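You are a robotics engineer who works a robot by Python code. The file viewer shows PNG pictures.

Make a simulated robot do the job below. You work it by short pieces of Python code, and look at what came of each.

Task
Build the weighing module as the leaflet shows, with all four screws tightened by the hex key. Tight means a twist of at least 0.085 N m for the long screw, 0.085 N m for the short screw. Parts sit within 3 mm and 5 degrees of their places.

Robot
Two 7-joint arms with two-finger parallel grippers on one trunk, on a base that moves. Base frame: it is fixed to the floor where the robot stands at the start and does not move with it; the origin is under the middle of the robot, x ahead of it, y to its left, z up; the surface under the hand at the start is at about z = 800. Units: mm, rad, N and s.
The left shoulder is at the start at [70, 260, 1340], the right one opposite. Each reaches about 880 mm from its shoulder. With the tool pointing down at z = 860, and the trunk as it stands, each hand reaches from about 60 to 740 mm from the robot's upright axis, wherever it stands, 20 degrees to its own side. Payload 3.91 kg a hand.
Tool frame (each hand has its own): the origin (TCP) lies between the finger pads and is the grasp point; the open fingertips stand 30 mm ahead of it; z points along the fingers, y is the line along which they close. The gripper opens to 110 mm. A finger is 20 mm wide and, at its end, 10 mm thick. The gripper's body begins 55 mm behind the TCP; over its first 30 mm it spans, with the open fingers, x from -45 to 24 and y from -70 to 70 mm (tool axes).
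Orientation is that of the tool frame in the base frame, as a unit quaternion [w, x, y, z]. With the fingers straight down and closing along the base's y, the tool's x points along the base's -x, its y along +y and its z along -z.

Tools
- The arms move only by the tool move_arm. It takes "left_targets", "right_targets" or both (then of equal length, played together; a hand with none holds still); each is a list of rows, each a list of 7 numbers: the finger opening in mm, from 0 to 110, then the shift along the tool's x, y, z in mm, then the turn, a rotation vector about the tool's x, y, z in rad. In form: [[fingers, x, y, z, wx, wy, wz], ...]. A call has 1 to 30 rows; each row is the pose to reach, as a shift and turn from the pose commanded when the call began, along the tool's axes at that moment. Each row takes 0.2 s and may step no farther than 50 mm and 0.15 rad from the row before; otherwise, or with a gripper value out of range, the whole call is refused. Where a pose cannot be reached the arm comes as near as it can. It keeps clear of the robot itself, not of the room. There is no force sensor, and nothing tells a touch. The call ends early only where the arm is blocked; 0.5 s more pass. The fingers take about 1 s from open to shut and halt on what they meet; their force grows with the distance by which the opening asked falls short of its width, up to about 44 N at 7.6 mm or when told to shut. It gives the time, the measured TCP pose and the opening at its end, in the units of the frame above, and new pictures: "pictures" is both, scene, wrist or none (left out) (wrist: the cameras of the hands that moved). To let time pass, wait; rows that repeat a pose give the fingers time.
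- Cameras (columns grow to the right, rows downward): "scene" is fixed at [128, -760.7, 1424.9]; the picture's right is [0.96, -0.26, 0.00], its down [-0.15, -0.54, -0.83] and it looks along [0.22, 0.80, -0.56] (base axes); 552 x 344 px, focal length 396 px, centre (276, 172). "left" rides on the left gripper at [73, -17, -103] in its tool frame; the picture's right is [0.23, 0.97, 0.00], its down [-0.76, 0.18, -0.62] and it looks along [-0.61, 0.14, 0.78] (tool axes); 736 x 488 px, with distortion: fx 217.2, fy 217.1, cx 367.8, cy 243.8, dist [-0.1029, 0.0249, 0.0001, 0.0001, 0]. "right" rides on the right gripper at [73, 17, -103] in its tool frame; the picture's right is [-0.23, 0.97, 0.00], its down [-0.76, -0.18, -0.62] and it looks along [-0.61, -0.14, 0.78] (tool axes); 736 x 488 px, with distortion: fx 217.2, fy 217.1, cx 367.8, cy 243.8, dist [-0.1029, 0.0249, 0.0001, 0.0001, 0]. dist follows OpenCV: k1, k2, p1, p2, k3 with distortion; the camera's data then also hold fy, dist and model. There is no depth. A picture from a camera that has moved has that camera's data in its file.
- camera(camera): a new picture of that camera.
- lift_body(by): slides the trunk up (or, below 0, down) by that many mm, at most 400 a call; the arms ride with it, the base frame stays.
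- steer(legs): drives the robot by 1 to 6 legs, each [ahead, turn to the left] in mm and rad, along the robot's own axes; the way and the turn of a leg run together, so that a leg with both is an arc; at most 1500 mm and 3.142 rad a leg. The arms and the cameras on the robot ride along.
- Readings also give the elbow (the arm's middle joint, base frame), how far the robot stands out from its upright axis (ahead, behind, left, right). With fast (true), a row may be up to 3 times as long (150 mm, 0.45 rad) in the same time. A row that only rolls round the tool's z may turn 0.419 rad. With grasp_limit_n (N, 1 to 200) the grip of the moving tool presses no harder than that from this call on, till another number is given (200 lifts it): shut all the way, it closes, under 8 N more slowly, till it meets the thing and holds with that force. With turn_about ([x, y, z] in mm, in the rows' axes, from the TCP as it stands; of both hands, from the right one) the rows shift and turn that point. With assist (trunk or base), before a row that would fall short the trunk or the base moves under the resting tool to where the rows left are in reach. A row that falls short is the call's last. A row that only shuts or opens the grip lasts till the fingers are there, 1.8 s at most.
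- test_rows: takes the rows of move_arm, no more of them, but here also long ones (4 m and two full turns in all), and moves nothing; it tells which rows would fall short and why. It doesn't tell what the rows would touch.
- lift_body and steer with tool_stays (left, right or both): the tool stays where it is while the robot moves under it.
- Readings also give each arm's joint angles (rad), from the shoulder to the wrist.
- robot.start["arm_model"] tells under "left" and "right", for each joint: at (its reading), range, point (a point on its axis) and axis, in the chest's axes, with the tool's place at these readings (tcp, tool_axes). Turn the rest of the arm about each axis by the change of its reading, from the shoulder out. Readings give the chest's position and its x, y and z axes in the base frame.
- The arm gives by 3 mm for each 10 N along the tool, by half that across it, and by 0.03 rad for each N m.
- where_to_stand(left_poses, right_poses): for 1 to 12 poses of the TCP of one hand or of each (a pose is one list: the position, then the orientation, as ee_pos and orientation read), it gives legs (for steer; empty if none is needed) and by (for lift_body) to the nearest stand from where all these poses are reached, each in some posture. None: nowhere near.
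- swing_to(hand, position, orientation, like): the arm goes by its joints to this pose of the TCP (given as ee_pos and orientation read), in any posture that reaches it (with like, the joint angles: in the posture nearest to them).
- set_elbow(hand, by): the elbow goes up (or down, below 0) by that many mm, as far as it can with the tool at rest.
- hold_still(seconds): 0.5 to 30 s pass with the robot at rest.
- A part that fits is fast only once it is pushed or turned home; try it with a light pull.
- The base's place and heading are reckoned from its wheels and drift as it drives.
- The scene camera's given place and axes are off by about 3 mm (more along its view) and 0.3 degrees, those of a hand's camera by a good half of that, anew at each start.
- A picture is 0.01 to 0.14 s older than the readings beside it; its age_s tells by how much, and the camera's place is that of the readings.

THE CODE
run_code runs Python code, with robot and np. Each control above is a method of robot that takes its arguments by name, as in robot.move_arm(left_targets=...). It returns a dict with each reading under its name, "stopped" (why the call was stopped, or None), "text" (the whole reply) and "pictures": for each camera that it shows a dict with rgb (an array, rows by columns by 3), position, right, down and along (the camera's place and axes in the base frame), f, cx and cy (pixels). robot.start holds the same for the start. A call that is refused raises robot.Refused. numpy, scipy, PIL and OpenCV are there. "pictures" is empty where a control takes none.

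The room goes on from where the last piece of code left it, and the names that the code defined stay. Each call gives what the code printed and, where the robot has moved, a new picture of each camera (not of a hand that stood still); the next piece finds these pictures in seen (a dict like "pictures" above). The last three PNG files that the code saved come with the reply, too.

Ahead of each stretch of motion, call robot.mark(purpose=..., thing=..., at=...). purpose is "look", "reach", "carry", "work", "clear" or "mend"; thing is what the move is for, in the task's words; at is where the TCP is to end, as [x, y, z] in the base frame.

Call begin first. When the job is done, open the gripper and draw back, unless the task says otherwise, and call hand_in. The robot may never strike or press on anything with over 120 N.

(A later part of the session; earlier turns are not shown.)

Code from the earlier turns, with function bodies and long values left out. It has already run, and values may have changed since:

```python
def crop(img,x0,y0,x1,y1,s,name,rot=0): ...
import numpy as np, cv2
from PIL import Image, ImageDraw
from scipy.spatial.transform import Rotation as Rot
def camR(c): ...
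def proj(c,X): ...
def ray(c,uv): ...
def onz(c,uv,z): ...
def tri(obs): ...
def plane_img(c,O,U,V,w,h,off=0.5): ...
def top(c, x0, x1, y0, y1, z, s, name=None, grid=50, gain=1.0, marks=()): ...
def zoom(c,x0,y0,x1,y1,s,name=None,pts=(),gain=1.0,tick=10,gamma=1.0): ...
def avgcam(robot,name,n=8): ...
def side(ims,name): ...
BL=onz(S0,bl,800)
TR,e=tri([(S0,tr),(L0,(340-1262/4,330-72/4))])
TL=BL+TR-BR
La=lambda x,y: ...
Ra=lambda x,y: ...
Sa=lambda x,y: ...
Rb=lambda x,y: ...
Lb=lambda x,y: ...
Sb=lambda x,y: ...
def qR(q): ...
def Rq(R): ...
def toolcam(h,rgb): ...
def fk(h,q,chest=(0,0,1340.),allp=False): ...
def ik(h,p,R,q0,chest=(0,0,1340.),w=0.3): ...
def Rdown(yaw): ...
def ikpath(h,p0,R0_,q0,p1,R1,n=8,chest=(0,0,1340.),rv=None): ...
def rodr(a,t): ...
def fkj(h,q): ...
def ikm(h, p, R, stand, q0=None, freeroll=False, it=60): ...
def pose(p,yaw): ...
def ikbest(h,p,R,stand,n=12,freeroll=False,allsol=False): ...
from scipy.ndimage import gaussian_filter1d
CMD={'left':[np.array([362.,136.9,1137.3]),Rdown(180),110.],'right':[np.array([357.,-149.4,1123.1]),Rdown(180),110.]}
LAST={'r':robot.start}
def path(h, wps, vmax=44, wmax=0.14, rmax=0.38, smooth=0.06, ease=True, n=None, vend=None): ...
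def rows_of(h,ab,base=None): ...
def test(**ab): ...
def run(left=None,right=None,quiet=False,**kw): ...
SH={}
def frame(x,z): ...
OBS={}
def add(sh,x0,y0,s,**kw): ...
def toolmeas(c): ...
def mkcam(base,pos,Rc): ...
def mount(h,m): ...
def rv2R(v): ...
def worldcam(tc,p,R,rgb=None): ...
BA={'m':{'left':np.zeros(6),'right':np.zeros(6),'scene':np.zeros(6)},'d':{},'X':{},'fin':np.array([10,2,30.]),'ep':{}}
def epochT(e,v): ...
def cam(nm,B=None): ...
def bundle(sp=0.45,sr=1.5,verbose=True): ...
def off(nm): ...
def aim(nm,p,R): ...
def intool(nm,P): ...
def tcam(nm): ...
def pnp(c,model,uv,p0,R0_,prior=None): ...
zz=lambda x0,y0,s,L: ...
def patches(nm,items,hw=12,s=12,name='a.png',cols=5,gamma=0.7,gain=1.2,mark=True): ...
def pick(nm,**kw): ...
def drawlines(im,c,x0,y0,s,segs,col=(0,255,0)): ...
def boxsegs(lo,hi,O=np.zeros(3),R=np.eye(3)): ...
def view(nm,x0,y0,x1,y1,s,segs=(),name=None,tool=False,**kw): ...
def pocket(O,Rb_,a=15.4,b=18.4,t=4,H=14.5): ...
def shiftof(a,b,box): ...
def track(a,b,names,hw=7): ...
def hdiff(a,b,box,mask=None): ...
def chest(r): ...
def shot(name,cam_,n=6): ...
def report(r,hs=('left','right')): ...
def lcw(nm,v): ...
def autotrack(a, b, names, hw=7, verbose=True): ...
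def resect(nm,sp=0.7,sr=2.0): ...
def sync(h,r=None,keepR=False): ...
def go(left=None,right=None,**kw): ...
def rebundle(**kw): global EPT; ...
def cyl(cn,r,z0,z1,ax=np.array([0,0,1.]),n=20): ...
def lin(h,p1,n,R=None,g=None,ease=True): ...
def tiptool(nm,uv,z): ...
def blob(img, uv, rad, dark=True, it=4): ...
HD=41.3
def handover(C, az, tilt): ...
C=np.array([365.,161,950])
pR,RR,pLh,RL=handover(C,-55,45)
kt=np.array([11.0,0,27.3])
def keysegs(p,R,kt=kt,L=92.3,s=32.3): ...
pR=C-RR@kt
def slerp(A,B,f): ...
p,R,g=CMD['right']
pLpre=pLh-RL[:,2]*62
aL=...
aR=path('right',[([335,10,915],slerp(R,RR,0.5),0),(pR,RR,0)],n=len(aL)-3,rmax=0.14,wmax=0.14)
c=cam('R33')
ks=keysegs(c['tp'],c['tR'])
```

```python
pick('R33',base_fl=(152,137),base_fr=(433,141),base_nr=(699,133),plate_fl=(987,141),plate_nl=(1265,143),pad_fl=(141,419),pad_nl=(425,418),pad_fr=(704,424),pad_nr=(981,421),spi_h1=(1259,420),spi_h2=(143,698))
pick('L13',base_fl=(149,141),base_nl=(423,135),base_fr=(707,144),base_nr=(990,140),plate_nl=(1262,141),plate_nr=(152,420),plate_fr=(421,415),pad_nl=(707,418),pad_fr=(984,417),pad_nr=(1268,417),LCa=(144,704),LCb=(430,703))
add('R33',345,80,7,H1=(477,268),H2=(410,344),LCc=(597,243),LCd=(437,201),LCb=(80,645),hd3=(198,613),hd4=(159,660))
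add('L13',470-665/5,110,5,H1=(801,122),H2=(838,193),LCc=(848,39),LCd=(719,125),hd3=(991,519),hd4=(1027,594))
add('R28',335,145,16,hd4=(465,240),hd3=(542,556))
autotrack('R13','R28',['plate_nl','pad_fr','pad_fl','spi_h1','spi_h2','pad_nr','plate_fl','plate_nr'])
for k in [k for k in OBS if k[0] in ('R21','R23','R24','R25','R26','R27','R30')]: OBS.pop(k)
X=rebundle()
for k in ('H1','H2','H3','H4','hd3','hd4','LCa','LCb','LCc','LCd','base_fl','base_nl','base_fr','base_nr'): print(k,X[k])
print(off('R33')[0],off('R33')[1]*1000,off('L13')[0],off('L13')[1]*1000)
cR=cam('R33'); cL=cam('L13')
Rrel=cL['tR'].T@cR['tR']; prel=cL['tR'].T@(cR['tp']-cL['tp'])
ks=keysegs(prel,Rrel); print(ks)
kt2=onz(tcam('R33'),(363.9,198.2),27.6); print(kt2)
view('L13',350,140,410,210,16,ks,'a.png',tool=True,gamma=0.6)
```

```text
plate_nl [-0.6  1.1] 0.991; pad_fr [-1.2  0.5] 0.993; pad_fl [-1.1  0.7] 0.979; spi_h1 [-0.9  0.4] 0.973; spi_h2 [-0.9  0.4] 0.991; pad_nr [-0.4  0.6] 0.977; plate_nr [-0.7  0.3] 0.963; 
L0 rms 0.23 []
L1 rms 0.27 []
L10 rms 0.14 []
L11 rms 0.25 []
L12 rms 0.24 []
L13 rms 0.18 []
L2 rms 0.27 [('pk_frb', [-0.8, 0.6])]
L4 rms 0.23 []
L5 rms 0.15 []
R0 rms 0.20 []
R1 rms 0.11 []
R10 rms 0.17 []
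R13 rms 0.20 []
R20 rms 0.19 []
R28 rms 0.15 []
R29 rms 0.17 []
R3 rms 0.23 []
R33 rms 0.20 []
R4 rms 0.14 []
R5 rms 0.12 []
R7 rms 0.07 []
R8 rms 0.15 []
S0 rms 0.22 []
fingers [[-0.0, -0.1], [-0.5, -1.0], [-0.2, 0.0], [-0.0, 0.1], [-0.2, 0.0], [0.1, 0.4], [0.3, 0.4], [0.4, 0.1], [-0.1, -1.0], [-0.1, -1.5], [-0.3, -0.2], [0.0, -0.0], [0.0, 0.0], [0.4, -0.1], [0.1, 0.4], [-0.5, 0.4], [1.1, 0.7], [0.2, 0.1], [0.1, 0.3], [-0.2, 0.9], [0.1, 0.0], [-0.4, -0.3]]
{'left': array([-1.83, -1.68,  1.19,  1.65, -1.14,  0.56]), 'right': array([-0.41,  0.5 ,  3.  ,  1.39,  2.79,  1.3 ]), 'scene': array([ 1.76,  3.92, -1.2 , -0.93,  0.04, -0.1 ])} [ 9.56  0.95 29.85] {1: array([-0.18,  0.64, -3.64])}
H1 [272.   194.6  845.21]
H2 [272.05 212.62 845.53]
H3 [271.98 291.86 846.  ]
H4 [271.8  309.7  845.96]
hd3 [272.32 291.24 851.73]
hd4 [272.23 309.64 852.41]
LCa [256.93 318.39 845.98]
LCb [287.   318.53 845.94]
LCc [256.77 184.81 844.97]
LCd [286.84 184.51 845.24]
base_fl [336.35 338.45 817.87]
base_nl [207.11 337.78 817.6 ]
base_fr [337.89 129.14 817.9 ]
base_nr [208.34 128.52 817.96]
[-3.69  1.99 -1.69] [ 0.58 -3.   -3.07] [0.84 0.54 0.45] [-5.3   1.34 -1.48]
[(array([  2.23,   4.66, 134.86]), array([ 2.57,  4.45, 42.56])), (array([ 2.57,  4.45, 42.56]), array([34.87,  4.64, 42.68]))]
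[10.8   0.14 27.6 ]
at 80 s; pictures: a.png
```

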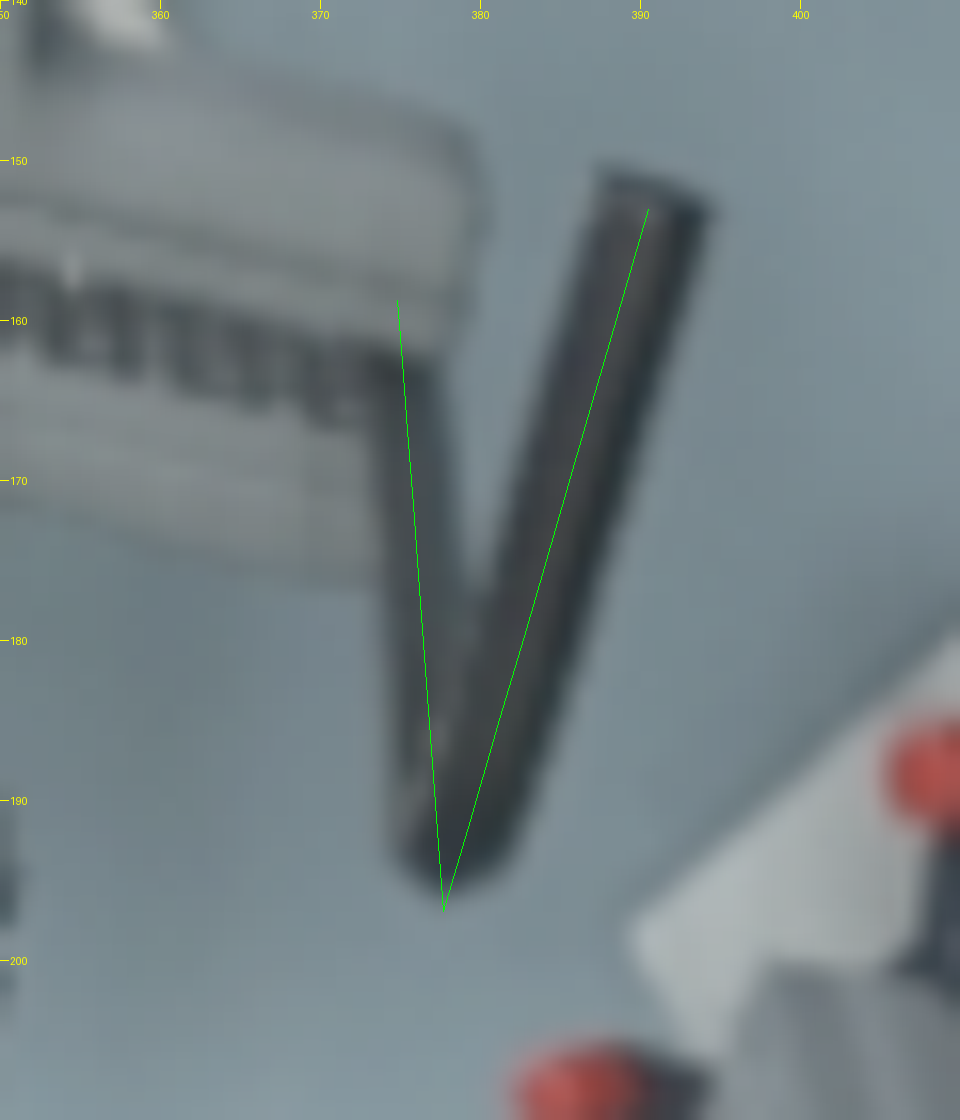

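```python
p,R,g=CMD['left']
R1_=R@rv2R(np.array([0,0.0037,0.006]))   # parallel to the key
d=np.array([2.55,4.75,60.6]); tgt=p+cL['tR']@d
robot.mark(purpose='reach',thing='hex key',at=[float(x) for x in tgt])
a=path('left',[(p+cL['tR']@(d*[1,1,0.25]),R1_,26),(tgt,R1_,20)],vmax=13)
r=go(left=a); shot('L14','left'); shot('R34','right')
autotrack('L13','L14',['base_fl','base_nl','base_fr','base_nr','plate_nl','plate_nr','H1','H2','LCa','LCc','LCd','LCb']); resect('L14')
cL=cam('L14'); Rrel=cL['tR'].T@cR['tR']; prel=cL['tR'].T@(cR['tp']-cL['tp'])
ks=keysegs(prel,Rrel,kt=np.array([10.8,0.0,27.6])); print(ks, shiftof('R33','R34',(380,80,440,140)))
view('L14',335,165,415,275,11,ks,'a.png',tool=True,gamma=0.6)
```

```text
left t=82.0 pos [ 333.06  205.73 1000.5 ] dev [ 2.5  -0.01  0.39] rot(mrad) [-5.9  4.3 -2.3] grip 21.9 q [ 1.14  0.33 -1.76  1.84 -0.57 -0.21  2.67] chest z 1399.0
base_fl [-0.8 -1.6] 0.945; base_nl [-3.  -1.1] 0.989; base_fr [-0.3 -0. ] 0.997; base_nr [-1.4 -0.6] 0.985; plate_nl [-4.4 -7.9] 0.641; plate_nr [-0.3 -0.3] 0.958; H1 [-0.6 -0.5] 0.989; H2 [-0.8 -0.9] 0.985; LCa [-1.5 -0.3] 0.984; LCc [-0.9 -0.5] 0.989; LCd [-0.7 -0.5] 0.999; LCb [-0.8 -0.3] 0.994; 
L14 n 11 rms 0.32 d [-0.39  0.59  0.18  1.47  0.08  0.88] off [ 1.38  0.93 -0.01] [-4.7  4.5 -1.6]
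[(array([-0.06, -0.29, 73.74]), array([  0.78,  -0.29, -18.55])), (array([  0.78,  -0.29, -18.55]), array([ 33.08,  -0.24, -18.26]))] (array([0.21, 0.11], dtype=float32), 0.9924271994285139)
at 82 s; pictures: scene, left, a.png
```

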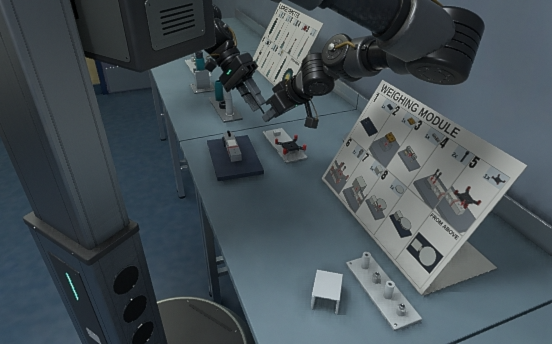

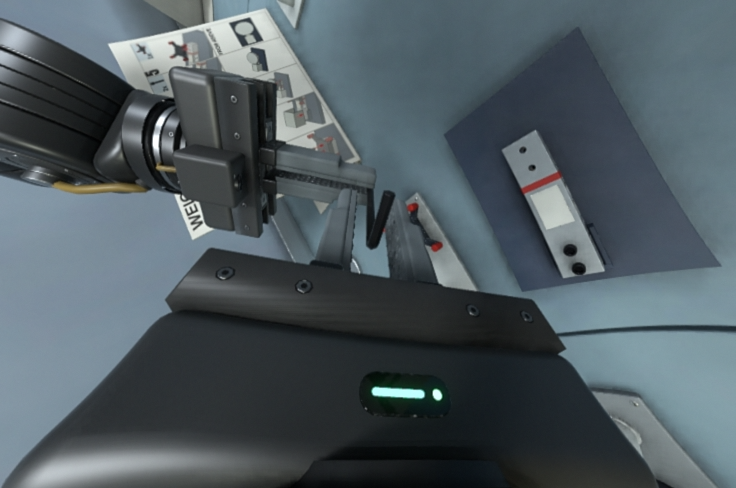

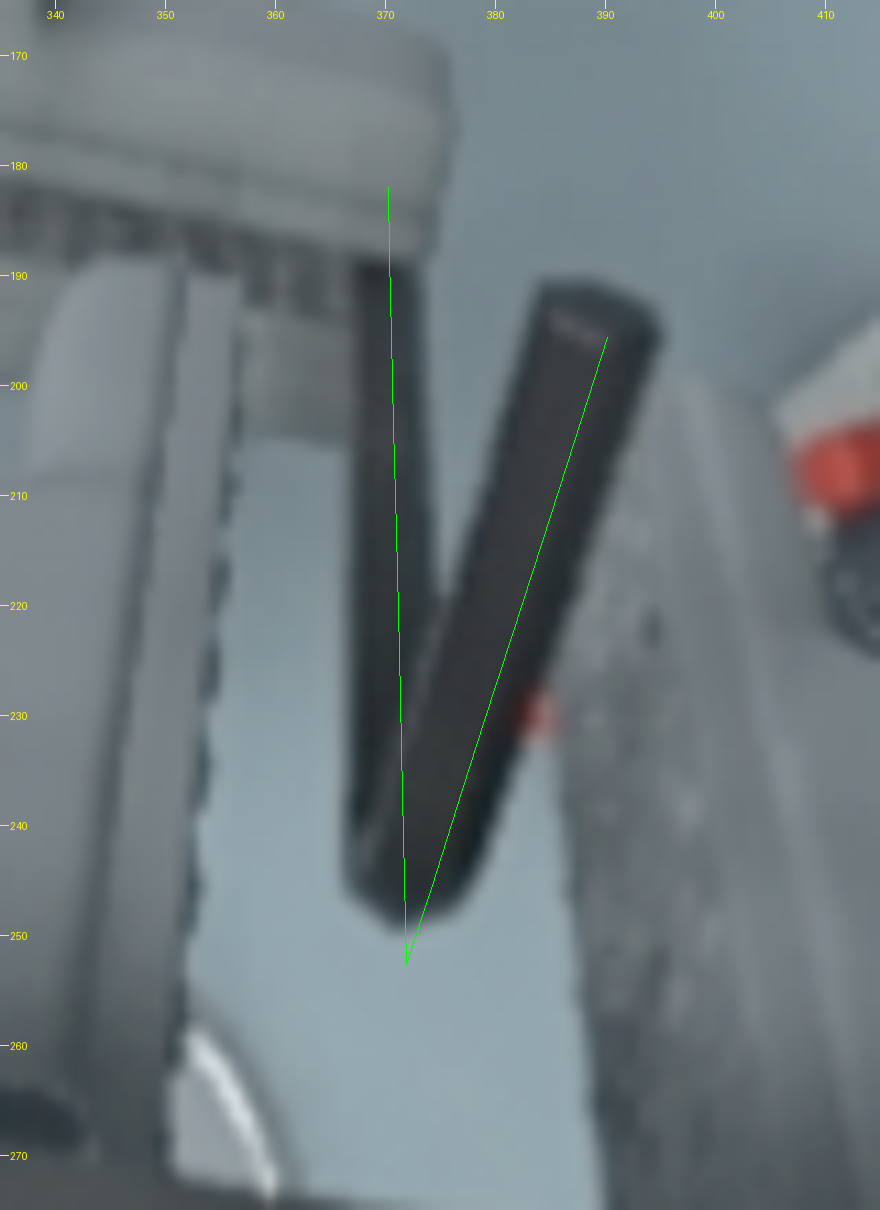

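```python
p,R,g=CMD['left']
r=run(left=[[p,R,0]],grasp_limit_n=35); shot('L15','left')
assert 2<r['left_gripper_width']<5.5
p,R,g=CMD['right']
robot.mark(purpose='clear',thing='hex key',at=[float(x) for x in p-R[:,2]*25])
r=go(right=[[p,R,18],[p-R[:,2]*8,R,20],[p-R[:,2]*20,R,22],[p-R[:,2]*25,R,24]]); shot('L16','left'); shot('R35','right'); report(r,('left',))
def kseg(t=(0,0,74),b=(0,0,-18.3),s=(32.3,0,-18.3)): return [(np.array(t,float),np.array(b,float)),(np.array(b,float),np.array(s,float))]
side([view('L15',345,165,405,265,11,kseg(),tool=True,gamma=0.6),view('L16',345,165,405,265,11,kseg(),tool=True,gamma=0.6)],'a.png')
cL=cam('L16'); ks=[(cL['tp']+cL['tR']@a_,cL['tp']+cL['tR']@b_) for a_,b_ in kseg()]
view('R35',330,150,430,290,8,ks,'b.png',gamma=0.7)
```

```text
left t=83.0 pos [ 332.76  205.73 1000.9 ] dev [ 2.2  -0.01  0.79] rot(mrad) [-7.6  3.8 -2.5] grip 4.3 q [ 1.14  0.33 -1.76  1.84 -0.57 -0.2   2.67] chest z 1399.0
right t=84.7 pos [378.52 137.66 992.8 ] dev [-3.48  0.55 -1.96] rot(mrad) [-0.2 -4.2 -0.1] grip 24.7 q [ 0.96  0.93 -1.63  2.11 -0.52 -0.19  0.91] chest z 1398.8
left t=84.7 pos [ 332.66  205.93 1000.2 ] dev [2.1  0.19 0.09] rot(mrad) [-5.3  2.5 -1.5] grip 4.3 q [ 1.14  0.33 -1.76  1.84 -0.57 -0.21  2.67] chest z 1398.8
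at 85 s; pictures: scene, right, left, a.png, b.png
```

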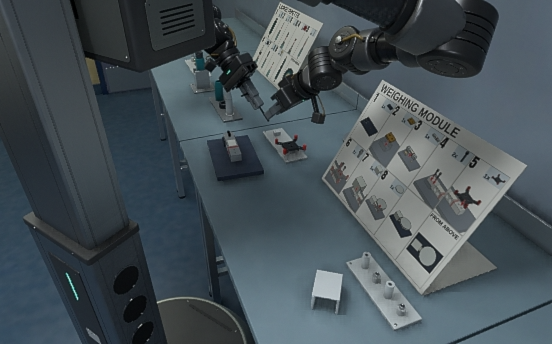

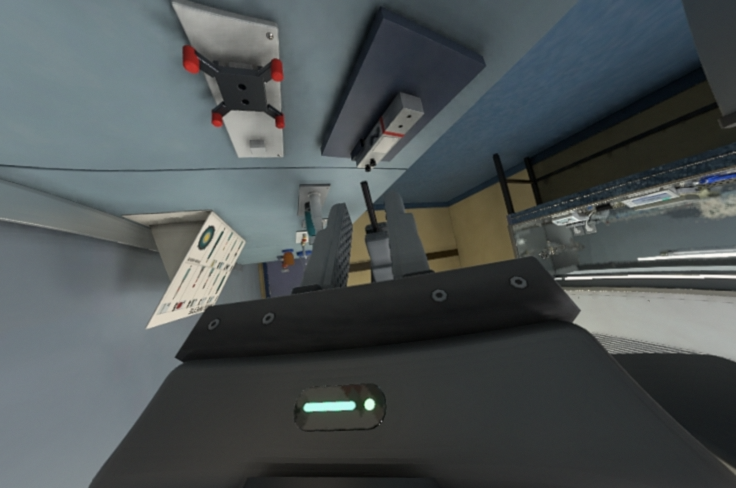

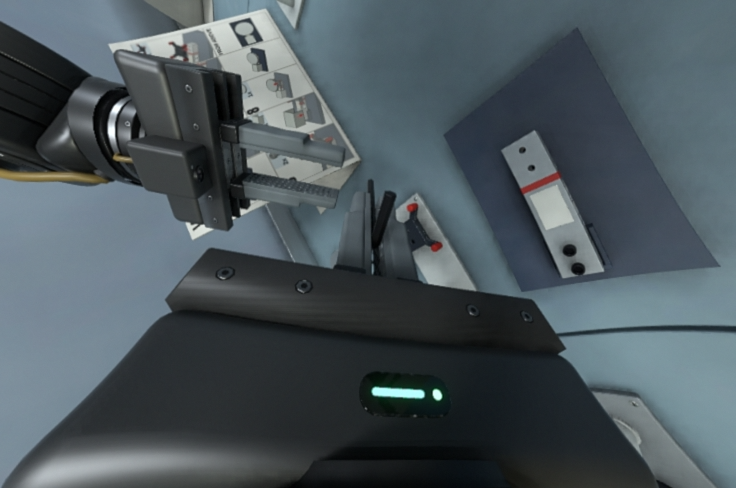

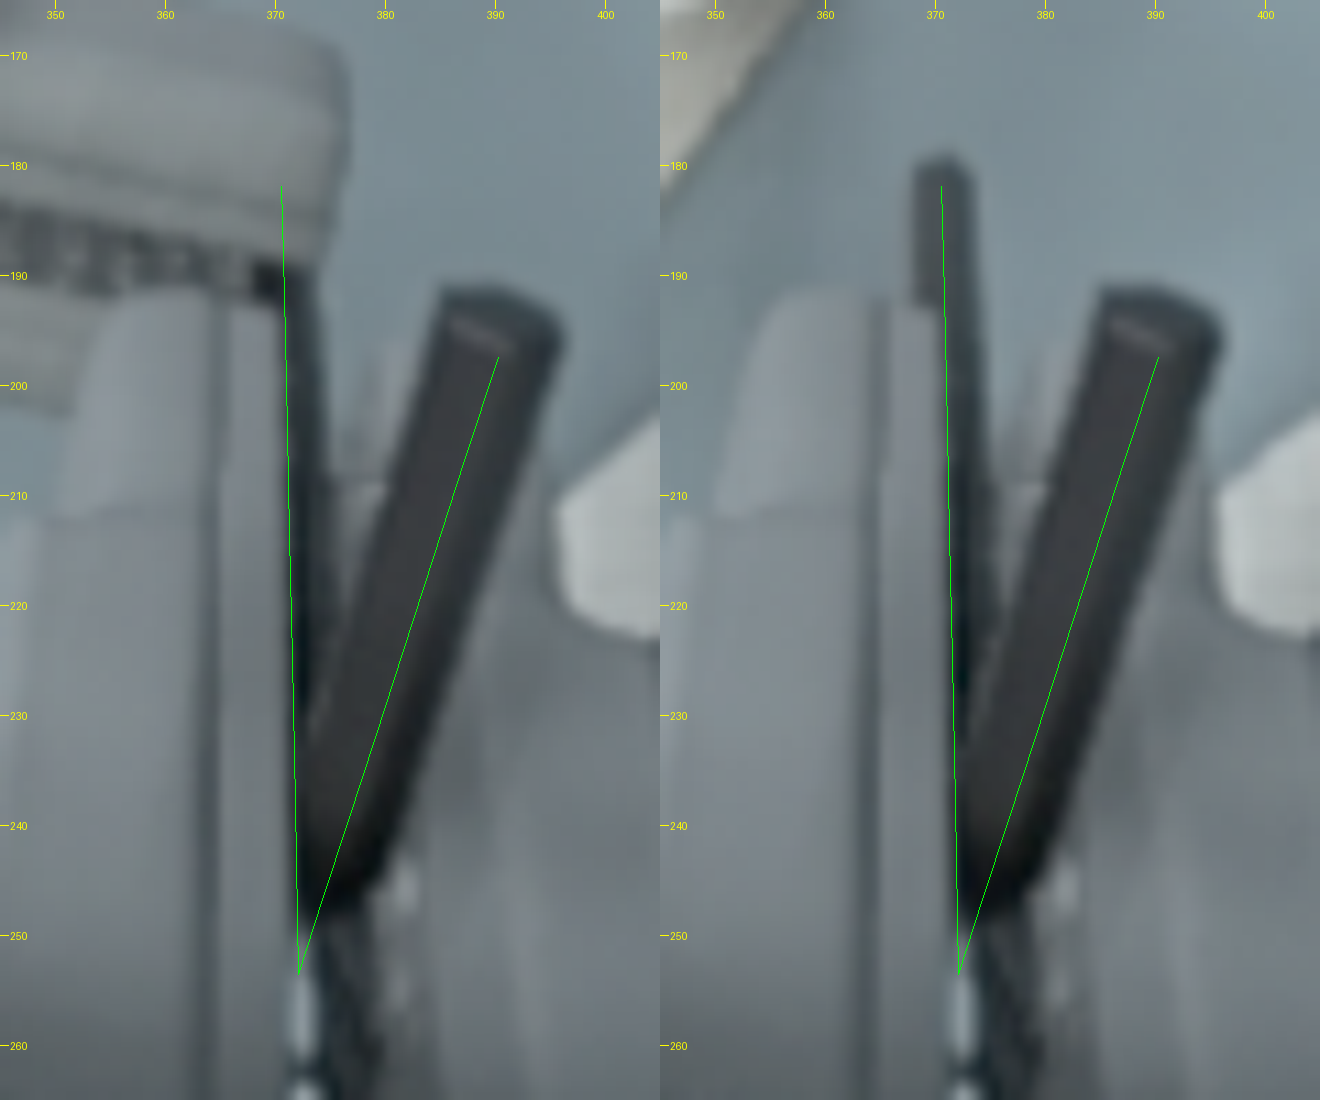

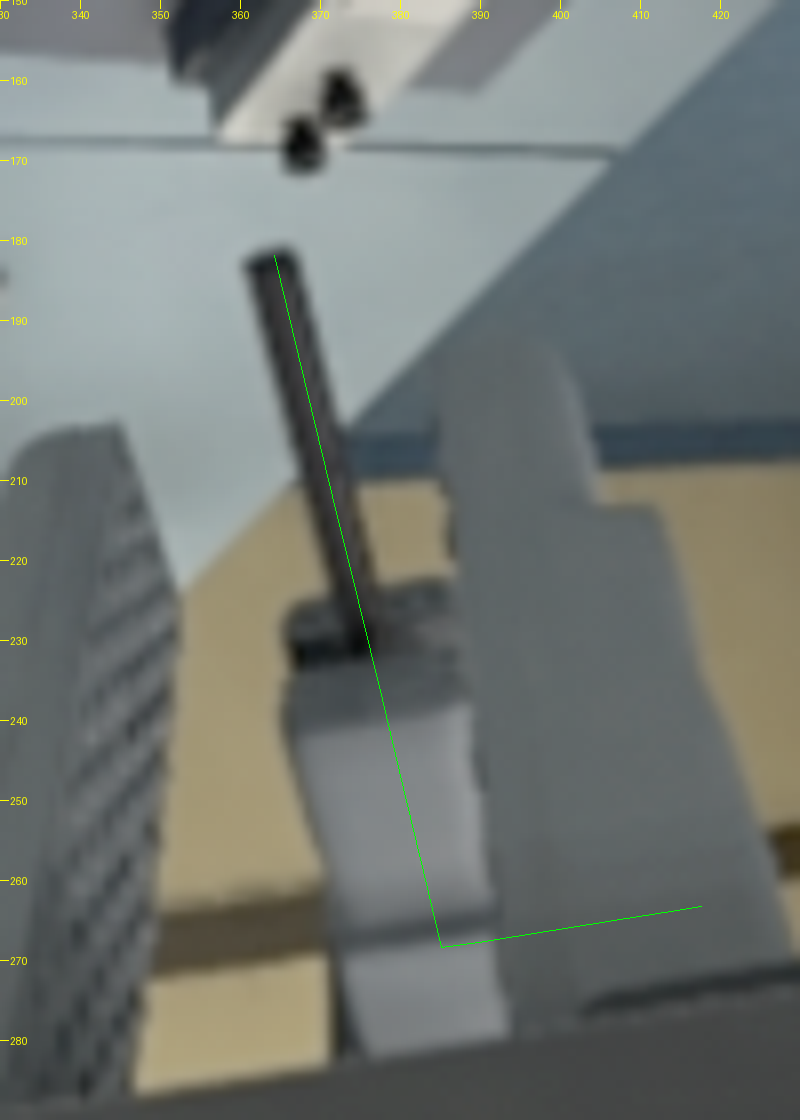

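```python
KT=np.array([0.1,0.1,74.0])
def Rtilt(yaw,tilt):  # tool x heading yaw; the wrist leans toward the camera side by tilt
    return Rdown(yaw)@rv2R(np.array([0,-np.radians(tilt),0]))
Rpark=Rtilt(278,40); ppark=np.array([428,322,864.]); print(Rpark)
def leafdist(P):
    U=TR-TL; V=BL-TL; u=np.clip((P-TL)@U/(U@U),0,1); v=np.clip((P-TL)@V/(V@V),0,1); return np.linalg.norm(P-(TL+u*U+v*V))
def armpts(h,q,cz=1400):
    pt,Rt,J,P=fkj(h,q); Rz=rodr([0,0,1],np.radians(HD)); return np.r_[P,[pt]]@Rz.T+[0,0,cz]
def armclear(h,ab):
    q=np.array(LAST['r'][h+'_joint angles']); m=1e9
    for p,R,g in ab:
        q,e,mg,el=ikm(h,p,R,(0,0,HD,1400),q0=q,it=12); P=armpts(h,q)
        for a_,b_ in ((P[3],P[4]),(P[4],P[5]),(P[5],P[7])):
            m=min(m,min(leafdist(a_+(b_-a_)*t) for t in np.linspace(0,1,6)))
    return round(m),q,P[3].round(),P[4].round()
aR=path('right',[([435,170,975],slerp(CMD['right'][1],Rpark,0.4),30),([435,285,915],Rpark,60),(ppark,Rpark,60)],vmax=22,rmax=0.14)
YAW0=166
hd=np.array([272.1,309.7,855.8])
pL0=hd+[0,0,74+7]
aL=path('left',[([290,290,985],slerp(CMD['left'][1],Rdown(YAW0),0.8),0),(pL0+[0,0,22],Rdown(YAW0),0),(pL0,Rdown(YAW0),0)],vmax=16,rmax=0.14)
print(len(aR),len(aL),armclear('right',aR),armclear('left',aL))
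n=max(len(aR),len(aL)); print(test(left=aL+[aL[-1]]*(n-len(aL)),right=aR+[aR[-1]]*(n-len(aR)))['text'])
cpk=worldcam(mount('right',BA['m']['right']),ppark,Rpark); print(cpk['position'],proj(cpk,hd),proj(cpk,hd+[0,0,1])-proj(cpk,hd),proj(cpk,hd+[0,0,44]))
```

```text
[[ 0.11 -0.99 -0.09]
 [-0.76 -0.14  0.64]
 [-0.64  0.   -0.77]]
14 12 (140, array([ 0.84,  0.4 , -1.57,  1.38, -0.37, -0.35,  1.07]), array([ 504.,  -60., 1160.]), array([ 476.,  148., 1057.])) (271, array([ 1.39,  0.06, -2.09,  1.72, -1.07, -0.25,  2.25]), array([ 163.,  482., 1319.]), array([ 287.,  321., 1202.]))
every row is in reach
[427.51 201.17 894.2 ] [629.23 179.03] [0.73 1.54] [664.95 252.79]
at 85 s; pictures: scene
```

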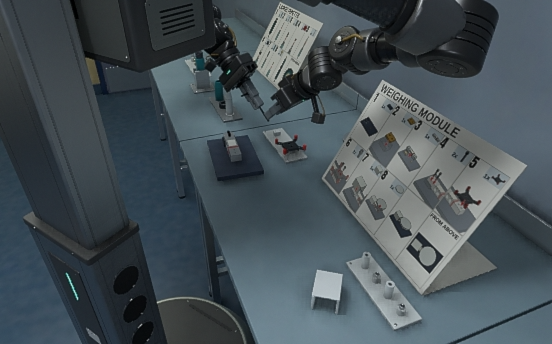

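```python
YAW0=190
aL=path('left',[([290,290,985],slerp(CMD['left'][1],Rdown(YAW0),0.8),0),(pL0+[0,0,22],Rdown(YAW0),0),(pL0,Rdown(YAW0),0)],vmax=14,rmax=0.14)
print(len(aL),armclear('left',aL))
robot.mark(purpose='carry',thing='hex key',at=[float(x) for x in pL0])
r=go(left=aL,right=aR); shot('L17','left'); shot('R36','right')
print([l for l in r['text'].split('\n') if 'allow' in l])
patches('L17',['base_fl','base_nl','base_fr','base_nr','plate_nl','plate_nr','plate_fl','H1','H2','LCa','LCb','LCc','LCd','hd3','hd4'],hw=14,s=10,name='a.png')
patches('R36',['base_fl','base_nl','plate_nl','plate_fl','LCa','LCb','hd3','hd4','pk_fl','pk_fr'],hw=14,s=10,name='b.png')
side([view('L17',345,160,405,220,12,(),gamma=0.6),view('R36',595,150,675,230,9,(),gamma=0.7)],'c.png')
```

```text
13 (271, array([ 1.36,  0.07, -2.04,  1.71, -1.12, -0.27,  2.65]), array([ 157.,  485., 1308.]), array([ 288.,  323., 1202.]))
left t=87.9 pos [274.14 308.74 936.8 ] dev [ 2.04 -0.96  0.  ] rot(mrad) [-4.  -0.3  0.1] grip 4.3 q [ 1.37  0.06 -2.06  1.71 -1.09 -0.26  2.66] chest z 1401.4
right t=87.9 pos [425.59 323.59 863.7 ] dev [-2.41  1.59 -0.3 ] rot(mrad) [ 4.3 -2.3  0.5] grip 59.6 q [ 0.85  0.39 -1.58  1.37 -0.35 -0.35  1.07] chest z 1401.4
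["left joints allow a turn about the tool's z of: [5.76, -0.349]", "right joints allow a turn about the tool's z of: [3.142, -4.712]"]
at 88 s; pictures: scene, right, left, a.png, b.png, c.png
```

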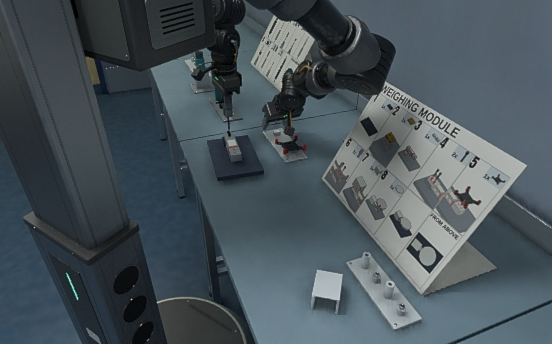

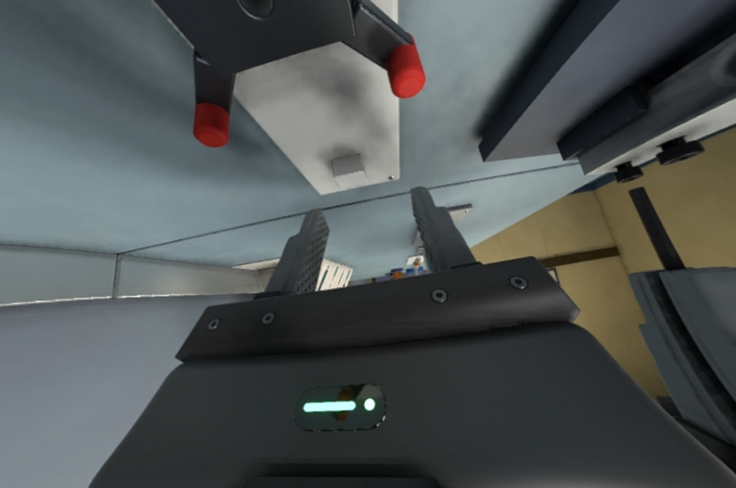

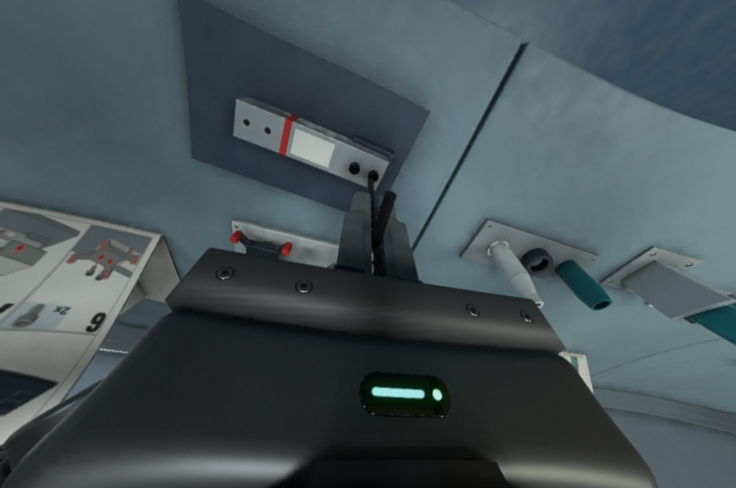

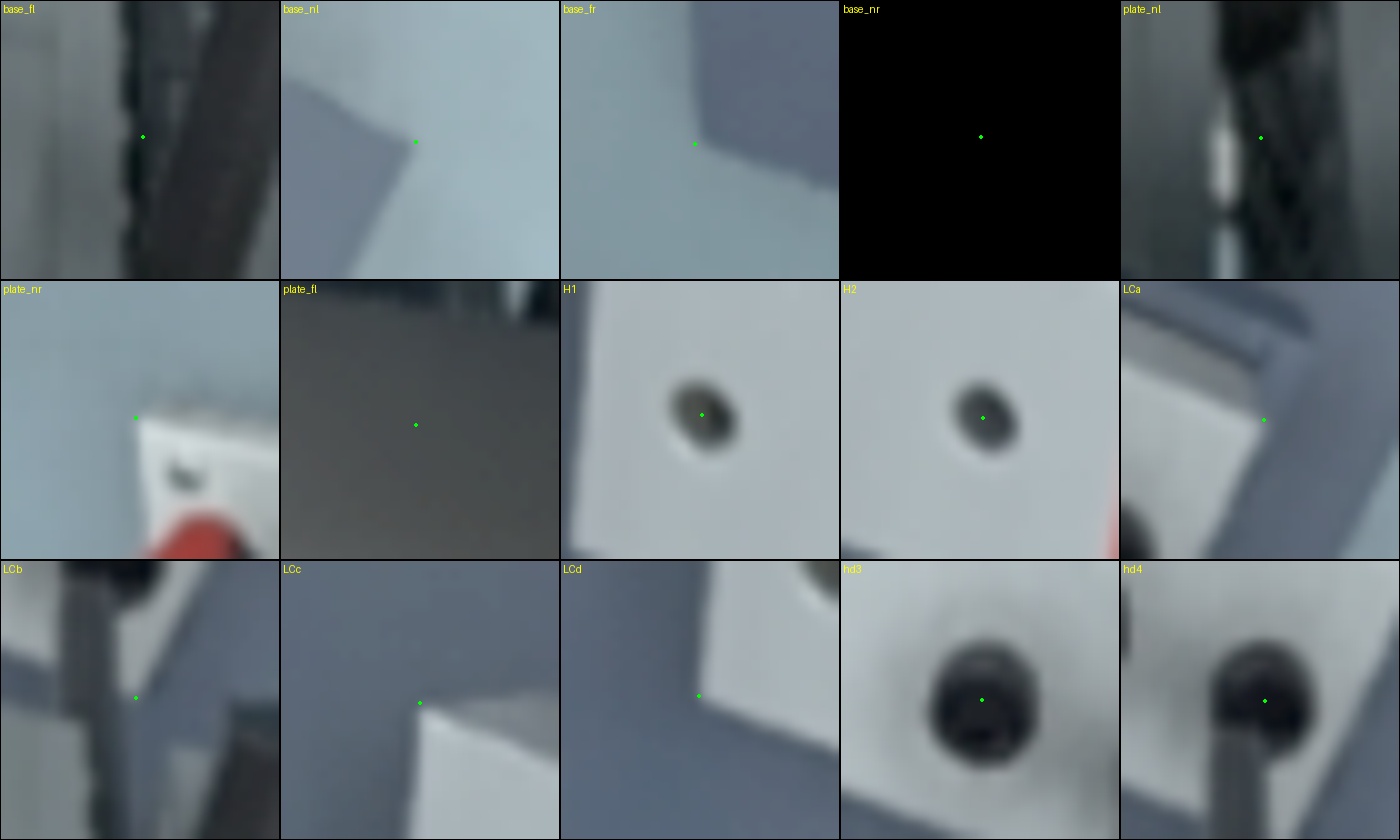

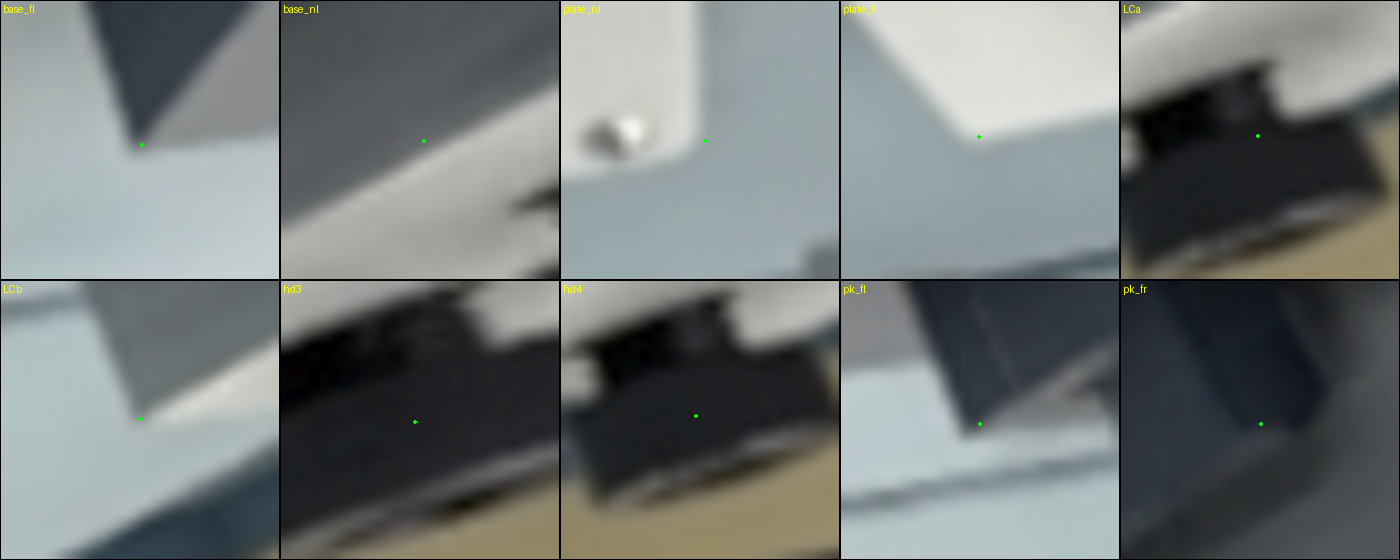

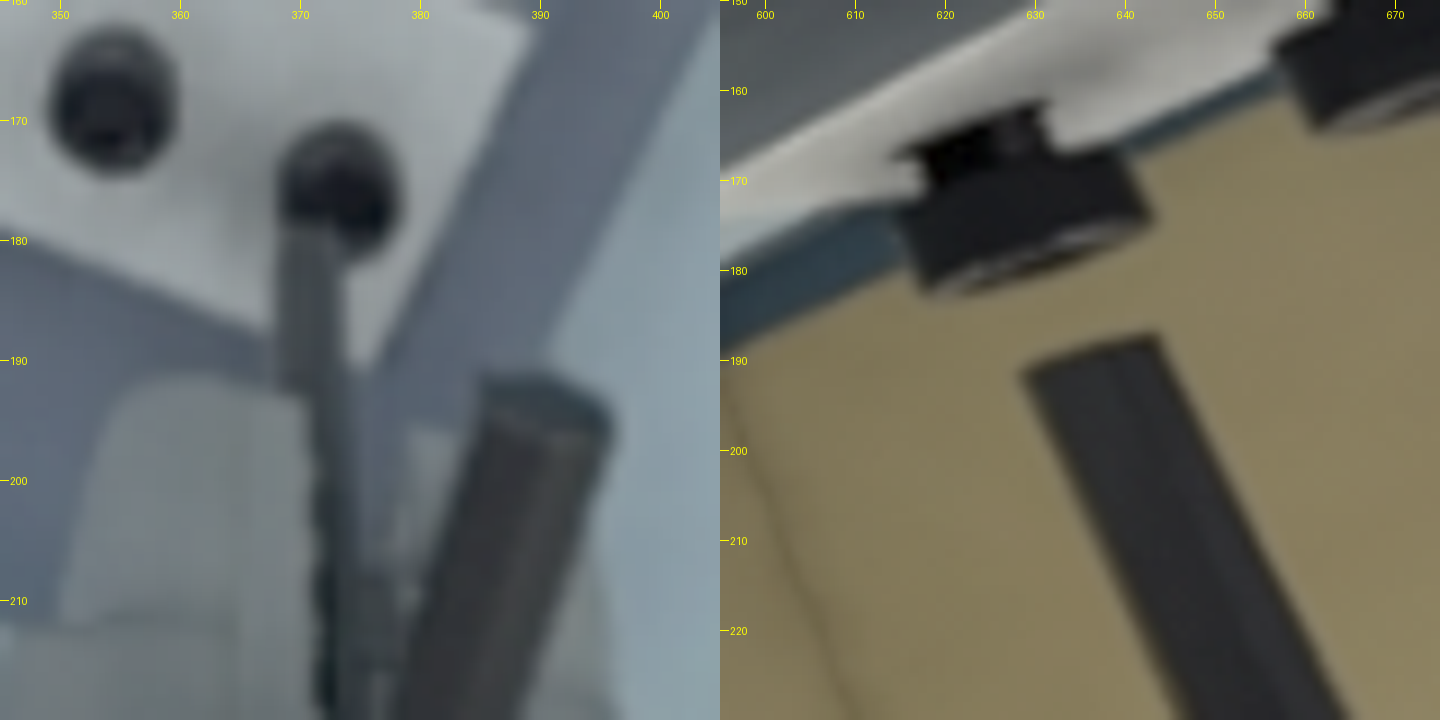

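```python
pick('L17',base_nl=(417,145),base_fr=(700,145),plate_nr=(138,420),H1=(704,417),H2=(986,420),LCa=(1264,422),LCb=(138,700),LCc=(421,706),LCd=(700,699))
pick('R36',base_fl=(140,153),plate_nl=(697,156),plate_fl=(973,147),LCb=(139,424),pk_fl=(965,438))
for k in [k for k in OBS if k[0] in ('L14',)]: OBS.pop(k)
patches('R36',['pad_fl','pad_nl','spi_h2','base_flb','pk_flb'],hw=28,s=5,name='b.png')
X=rebundle(verbose=False)
def sideimg(c,P,hw=16,z0=-16,z1=22,s=20):
    d=np.array(P,float)-c['position']; d[2]=0; d/=np.linalg.norm(d); e=np.array([d[1],-d[0],0])
    im=plane_img(c,np.array(P,float)-e*hw+[0,0,z1],e/s,[0,0,-1/s],int(2*hw*s),int((z1-z0)*s)); return im,e,d
def sideview(nm,P,hw=16,z0=-16,z1=22,s=20,gamma=0.7,lab=None):
    im,e,d=sideimg(cam(nm),P,hw,z0,z1,s); im=Image.fromarray((255*(im/255.)**gamma).astype(np.uint8)); dr=ImageDraw.Draw(im)
    for z in range(int(np.ceil(P[2]+z0)),int(P[2]+z1)+1):
        y=(P[2]+z1-z)*s; dr.line([(0,y),(10 if z%2==0 else 5,y)],fill=(255,255,0))
        if z%2==0: dr.text((12,y-5),str(z),fill=(255,255,0))
    for x in range(-hw+1,hw):
        dr.line([((x+hw)*s,0),((x+hw)*s,10 if x%5==0 else 5)],fill=(255,255,0))
    for y in range(0,im.height,8): dr.point((hw*s,y),fill=(0,255,0))
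    dr.text((50,14),lab or nm,fill=(255,255,0)); return im
cL=cam('L17'); print('tip',cL['tp']+cL['tR']@KT,off('L17')[0],X['H4'],X['H3'],X['hd4'],X['hd3'])
side([sideview('R36',[272.1,309.7,855]),sideview('R36',[272.1,291.6,855])],'a.png')
top(cL,255,290,280,325,855.5,22,'c.png',grid=5,gain=1.6,marks=[X['H4'],X['H3']])
```

```text
tip [273.88 307.47 863.2 ] [ 1.89 -1.84  0.4 ] [271.78 309.57 845.96] [271.96 291.72 846.  ] [272.23 309.57 852.47] [272.31 291.17 851.79]
at 88 s; pictures: b.png, a.png, c.png
```

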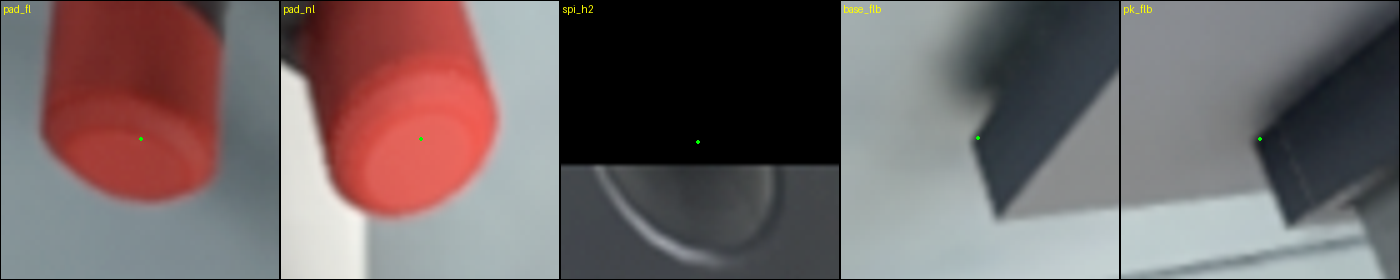

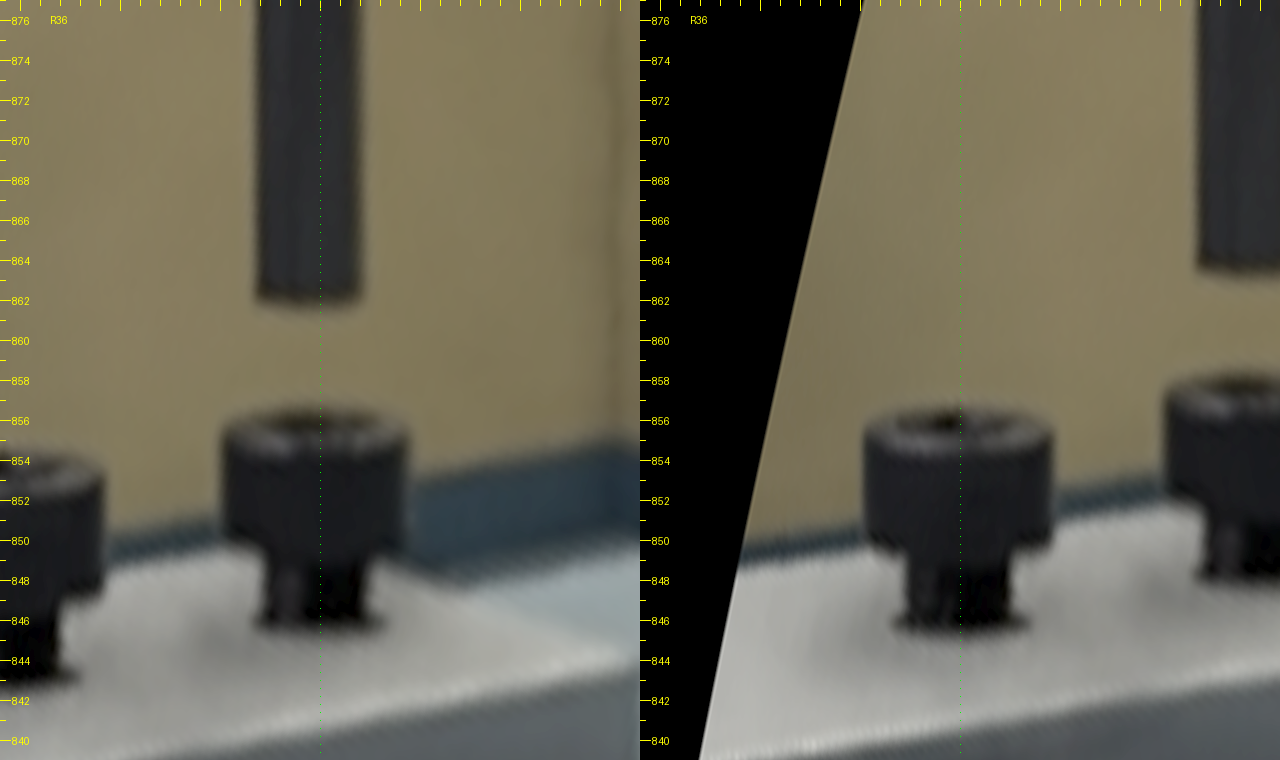

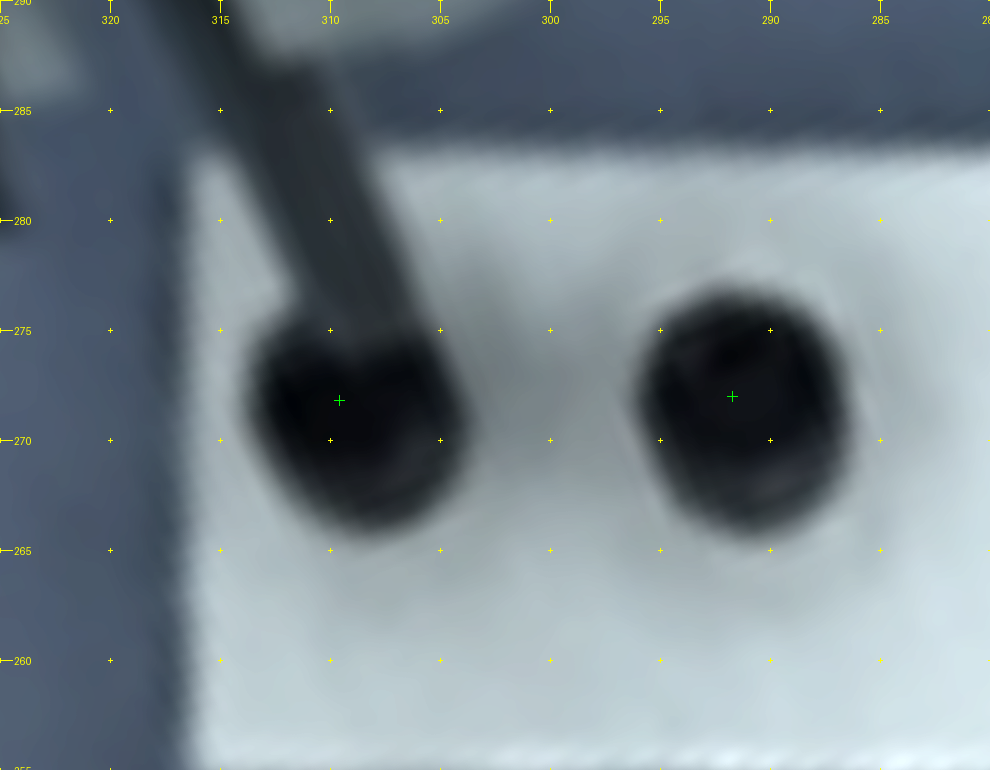

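```python
HD4=np.array([272.05,309.4,855.5]); HD3=np.array([272.3,291.4,855.5])
KT=np.array([0.1,0.1,74.4])
LML=['base_nl','base_fr','H1','H2','LCa','LCc','LCd']
CNT={'n':18}
def sidemeas(nm,P,zk=(8,16)):
    # lateral offset of the key's shank in the side view, mm
    s=10; im,e,d=sideimg(cam(nm),P,hw=9,z0=zk[0],z1=zk[1],s=s); G=im.astype(float).mean(2).mean(0)
    x=(np.arange(len(G)))/s-9; lo=np.percentile(G,15); hl,hr=G[:15].mean(),G[-15:].mean(); i0=np.argmin(gaussian_filter1d(G,12))
    i=i0
    while i>0 and G[i]<(lo+hl)/2: i-=1
    j=i0
    while j<len(G)-1 and G[j]<(lo+hr)/2: j+=1
    return (x[i]+x[j])/2,(x[j]-x[i])
def look(P,ref='L17',lm=None,rs=True,tag=''):
    n=CNT['n']=CNT['n']+1; ln,rn='L%d'%n,'Rs%d'%n
    shot(ln,'left',4); shot(rn,'right',4)
    if RREF: SH[rn]['tm']=SH[RREF]['tm']; BA['d'][rn]=BA['d'].get(RREF,np.zeros(6))
    tipw=None
    if ref:
        autotrack(ref,ln,lm or LML,verbose=False); resect(ln); c=cam(ln); tipw=c['tp']+c['tR']@KT
        print('  tip-head',tipw-P,end='')
    print('  side lat,width',np.round(sidemeas(rn,P),2),ln,rn,tag)
    return ln,rn,tipw
RREF='R36'
p,R,g=CMD['left']; cL=cam('L17'); d=HD4+[0,0,1.0]-(cL['tp']+cL['tR']@KT); print(d)
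robot.mark(purpose='work',thing='long screw',at=[272.1,309.4,927])
r=go(left=[[p+d*[0.8,0.8,0.3],R,0],[p+d*[1,1,0.7],R,0],[p+d,R,0]])
ln,rn,tw=look(HD4)
side([sideview(rn,HD4),view(ln,350,160,395,205,16,(),gamma=0.6)],'a.png')
```

```text
[-1.83  1.93 -6.3 ]
left t=88.8 pos [270.56 311.75 932.1 ] dev [0.38 0.23 1.6 ] rot(mrad) [-4.  -0.3  0.1] grip 4.3 q [ 1.36  0.07 -2.06  1.71 -1.09 -0.27  2.64] chest z 1401.3
L19 n 7 rms 0.07 d [ 0.33 -0.19  0.01 -0.33 -0.63 -0.72] off [ 1.42 -0.19  1.48] [-5.5 -0.6  0.6]
  tip-head [-0.51  1.6   2.08]  side lat,width [1.1 5.4] L19 Rs19
at 89 s; pictures: scene, left, a.png
```

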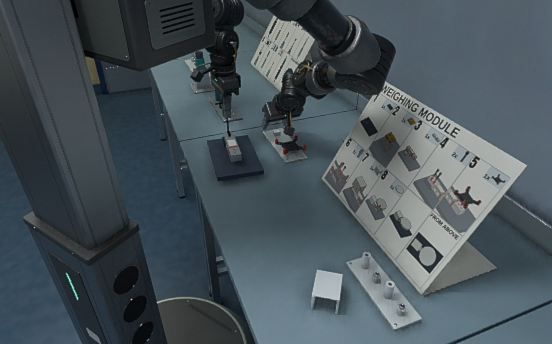

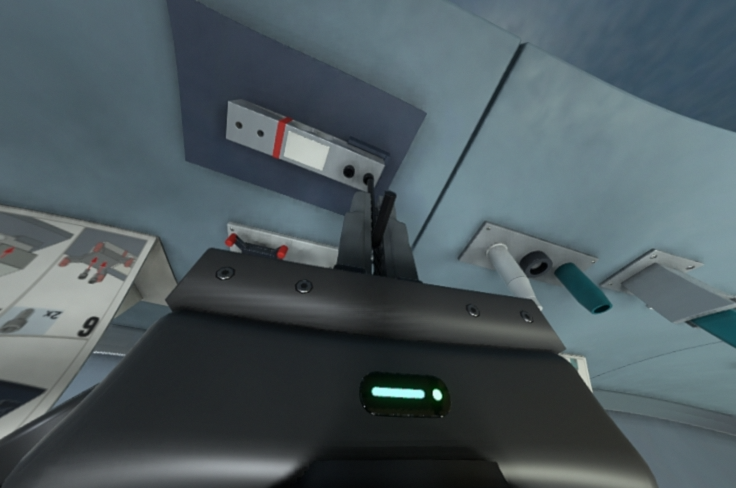

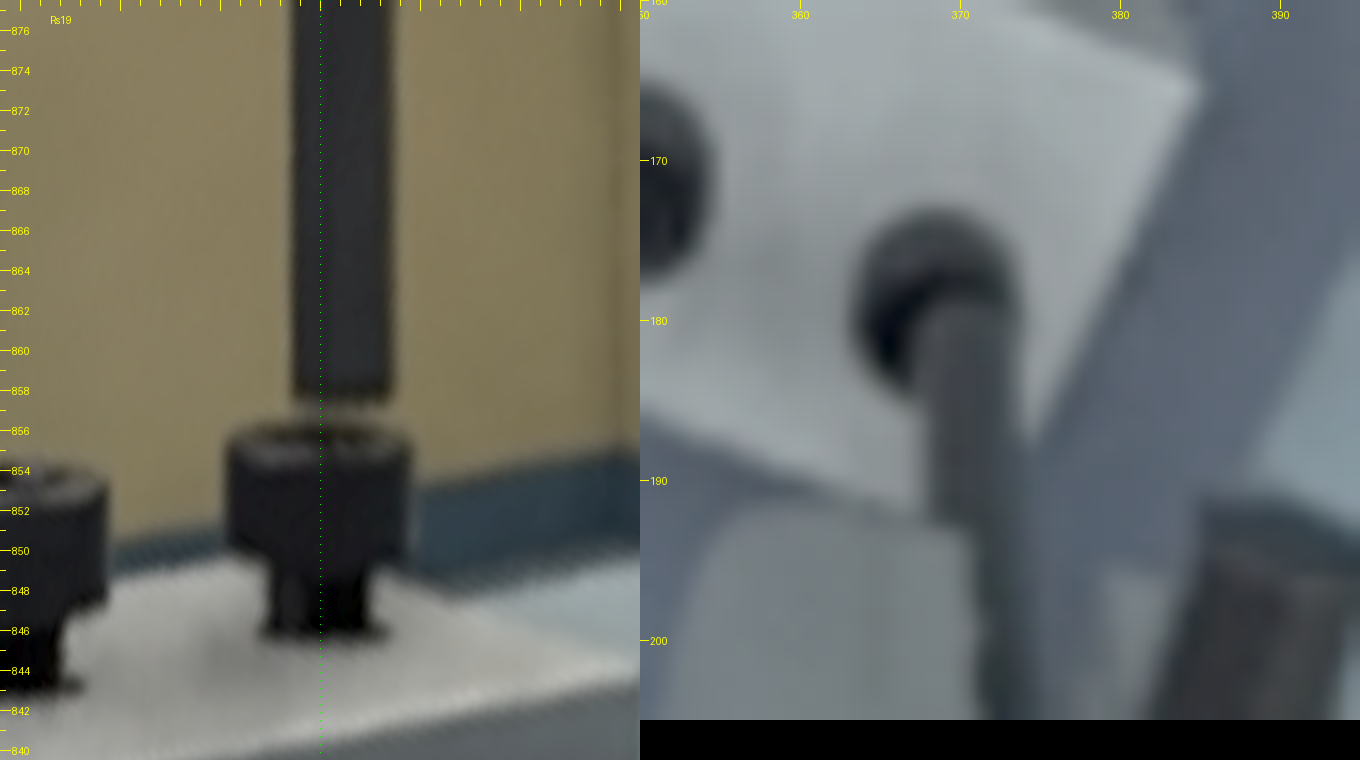

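```python
p,R,g=CMD['left']; d=HD4+[0,0,0.4]-tw
r=go(left=[[p+d,R,0]])
ln,rn,tw=look(HD4)
side([sideview(rn,HD4),view(ln,350,160,395,205,16,(),gamma=0.6)],'a.png')
```

```text
left t=89.3 pos [272.15 309.75 930.5 ] dev [ 1.46 -0.17  1.68] rot(mrad) [-4.  -0.3  0.1] grip 4.3 q [ 1.36  0.07 -2.06  1.7  -1.09 -0.27  2.64] chest z 1401.3
L20 n 7 rms 0.09 d [ 0.62 -0.04 -0.2  -0.47 -0.94 -0.55] off [ 1.4  -0.59  1.12] [-4.8 -1.1  0.6]
  tip-head [ 0.02 -0.35  0.04]  side lat,width [-0.3  5.4] L20 Rs20
at 89 s; pictures: scene, a.png
```

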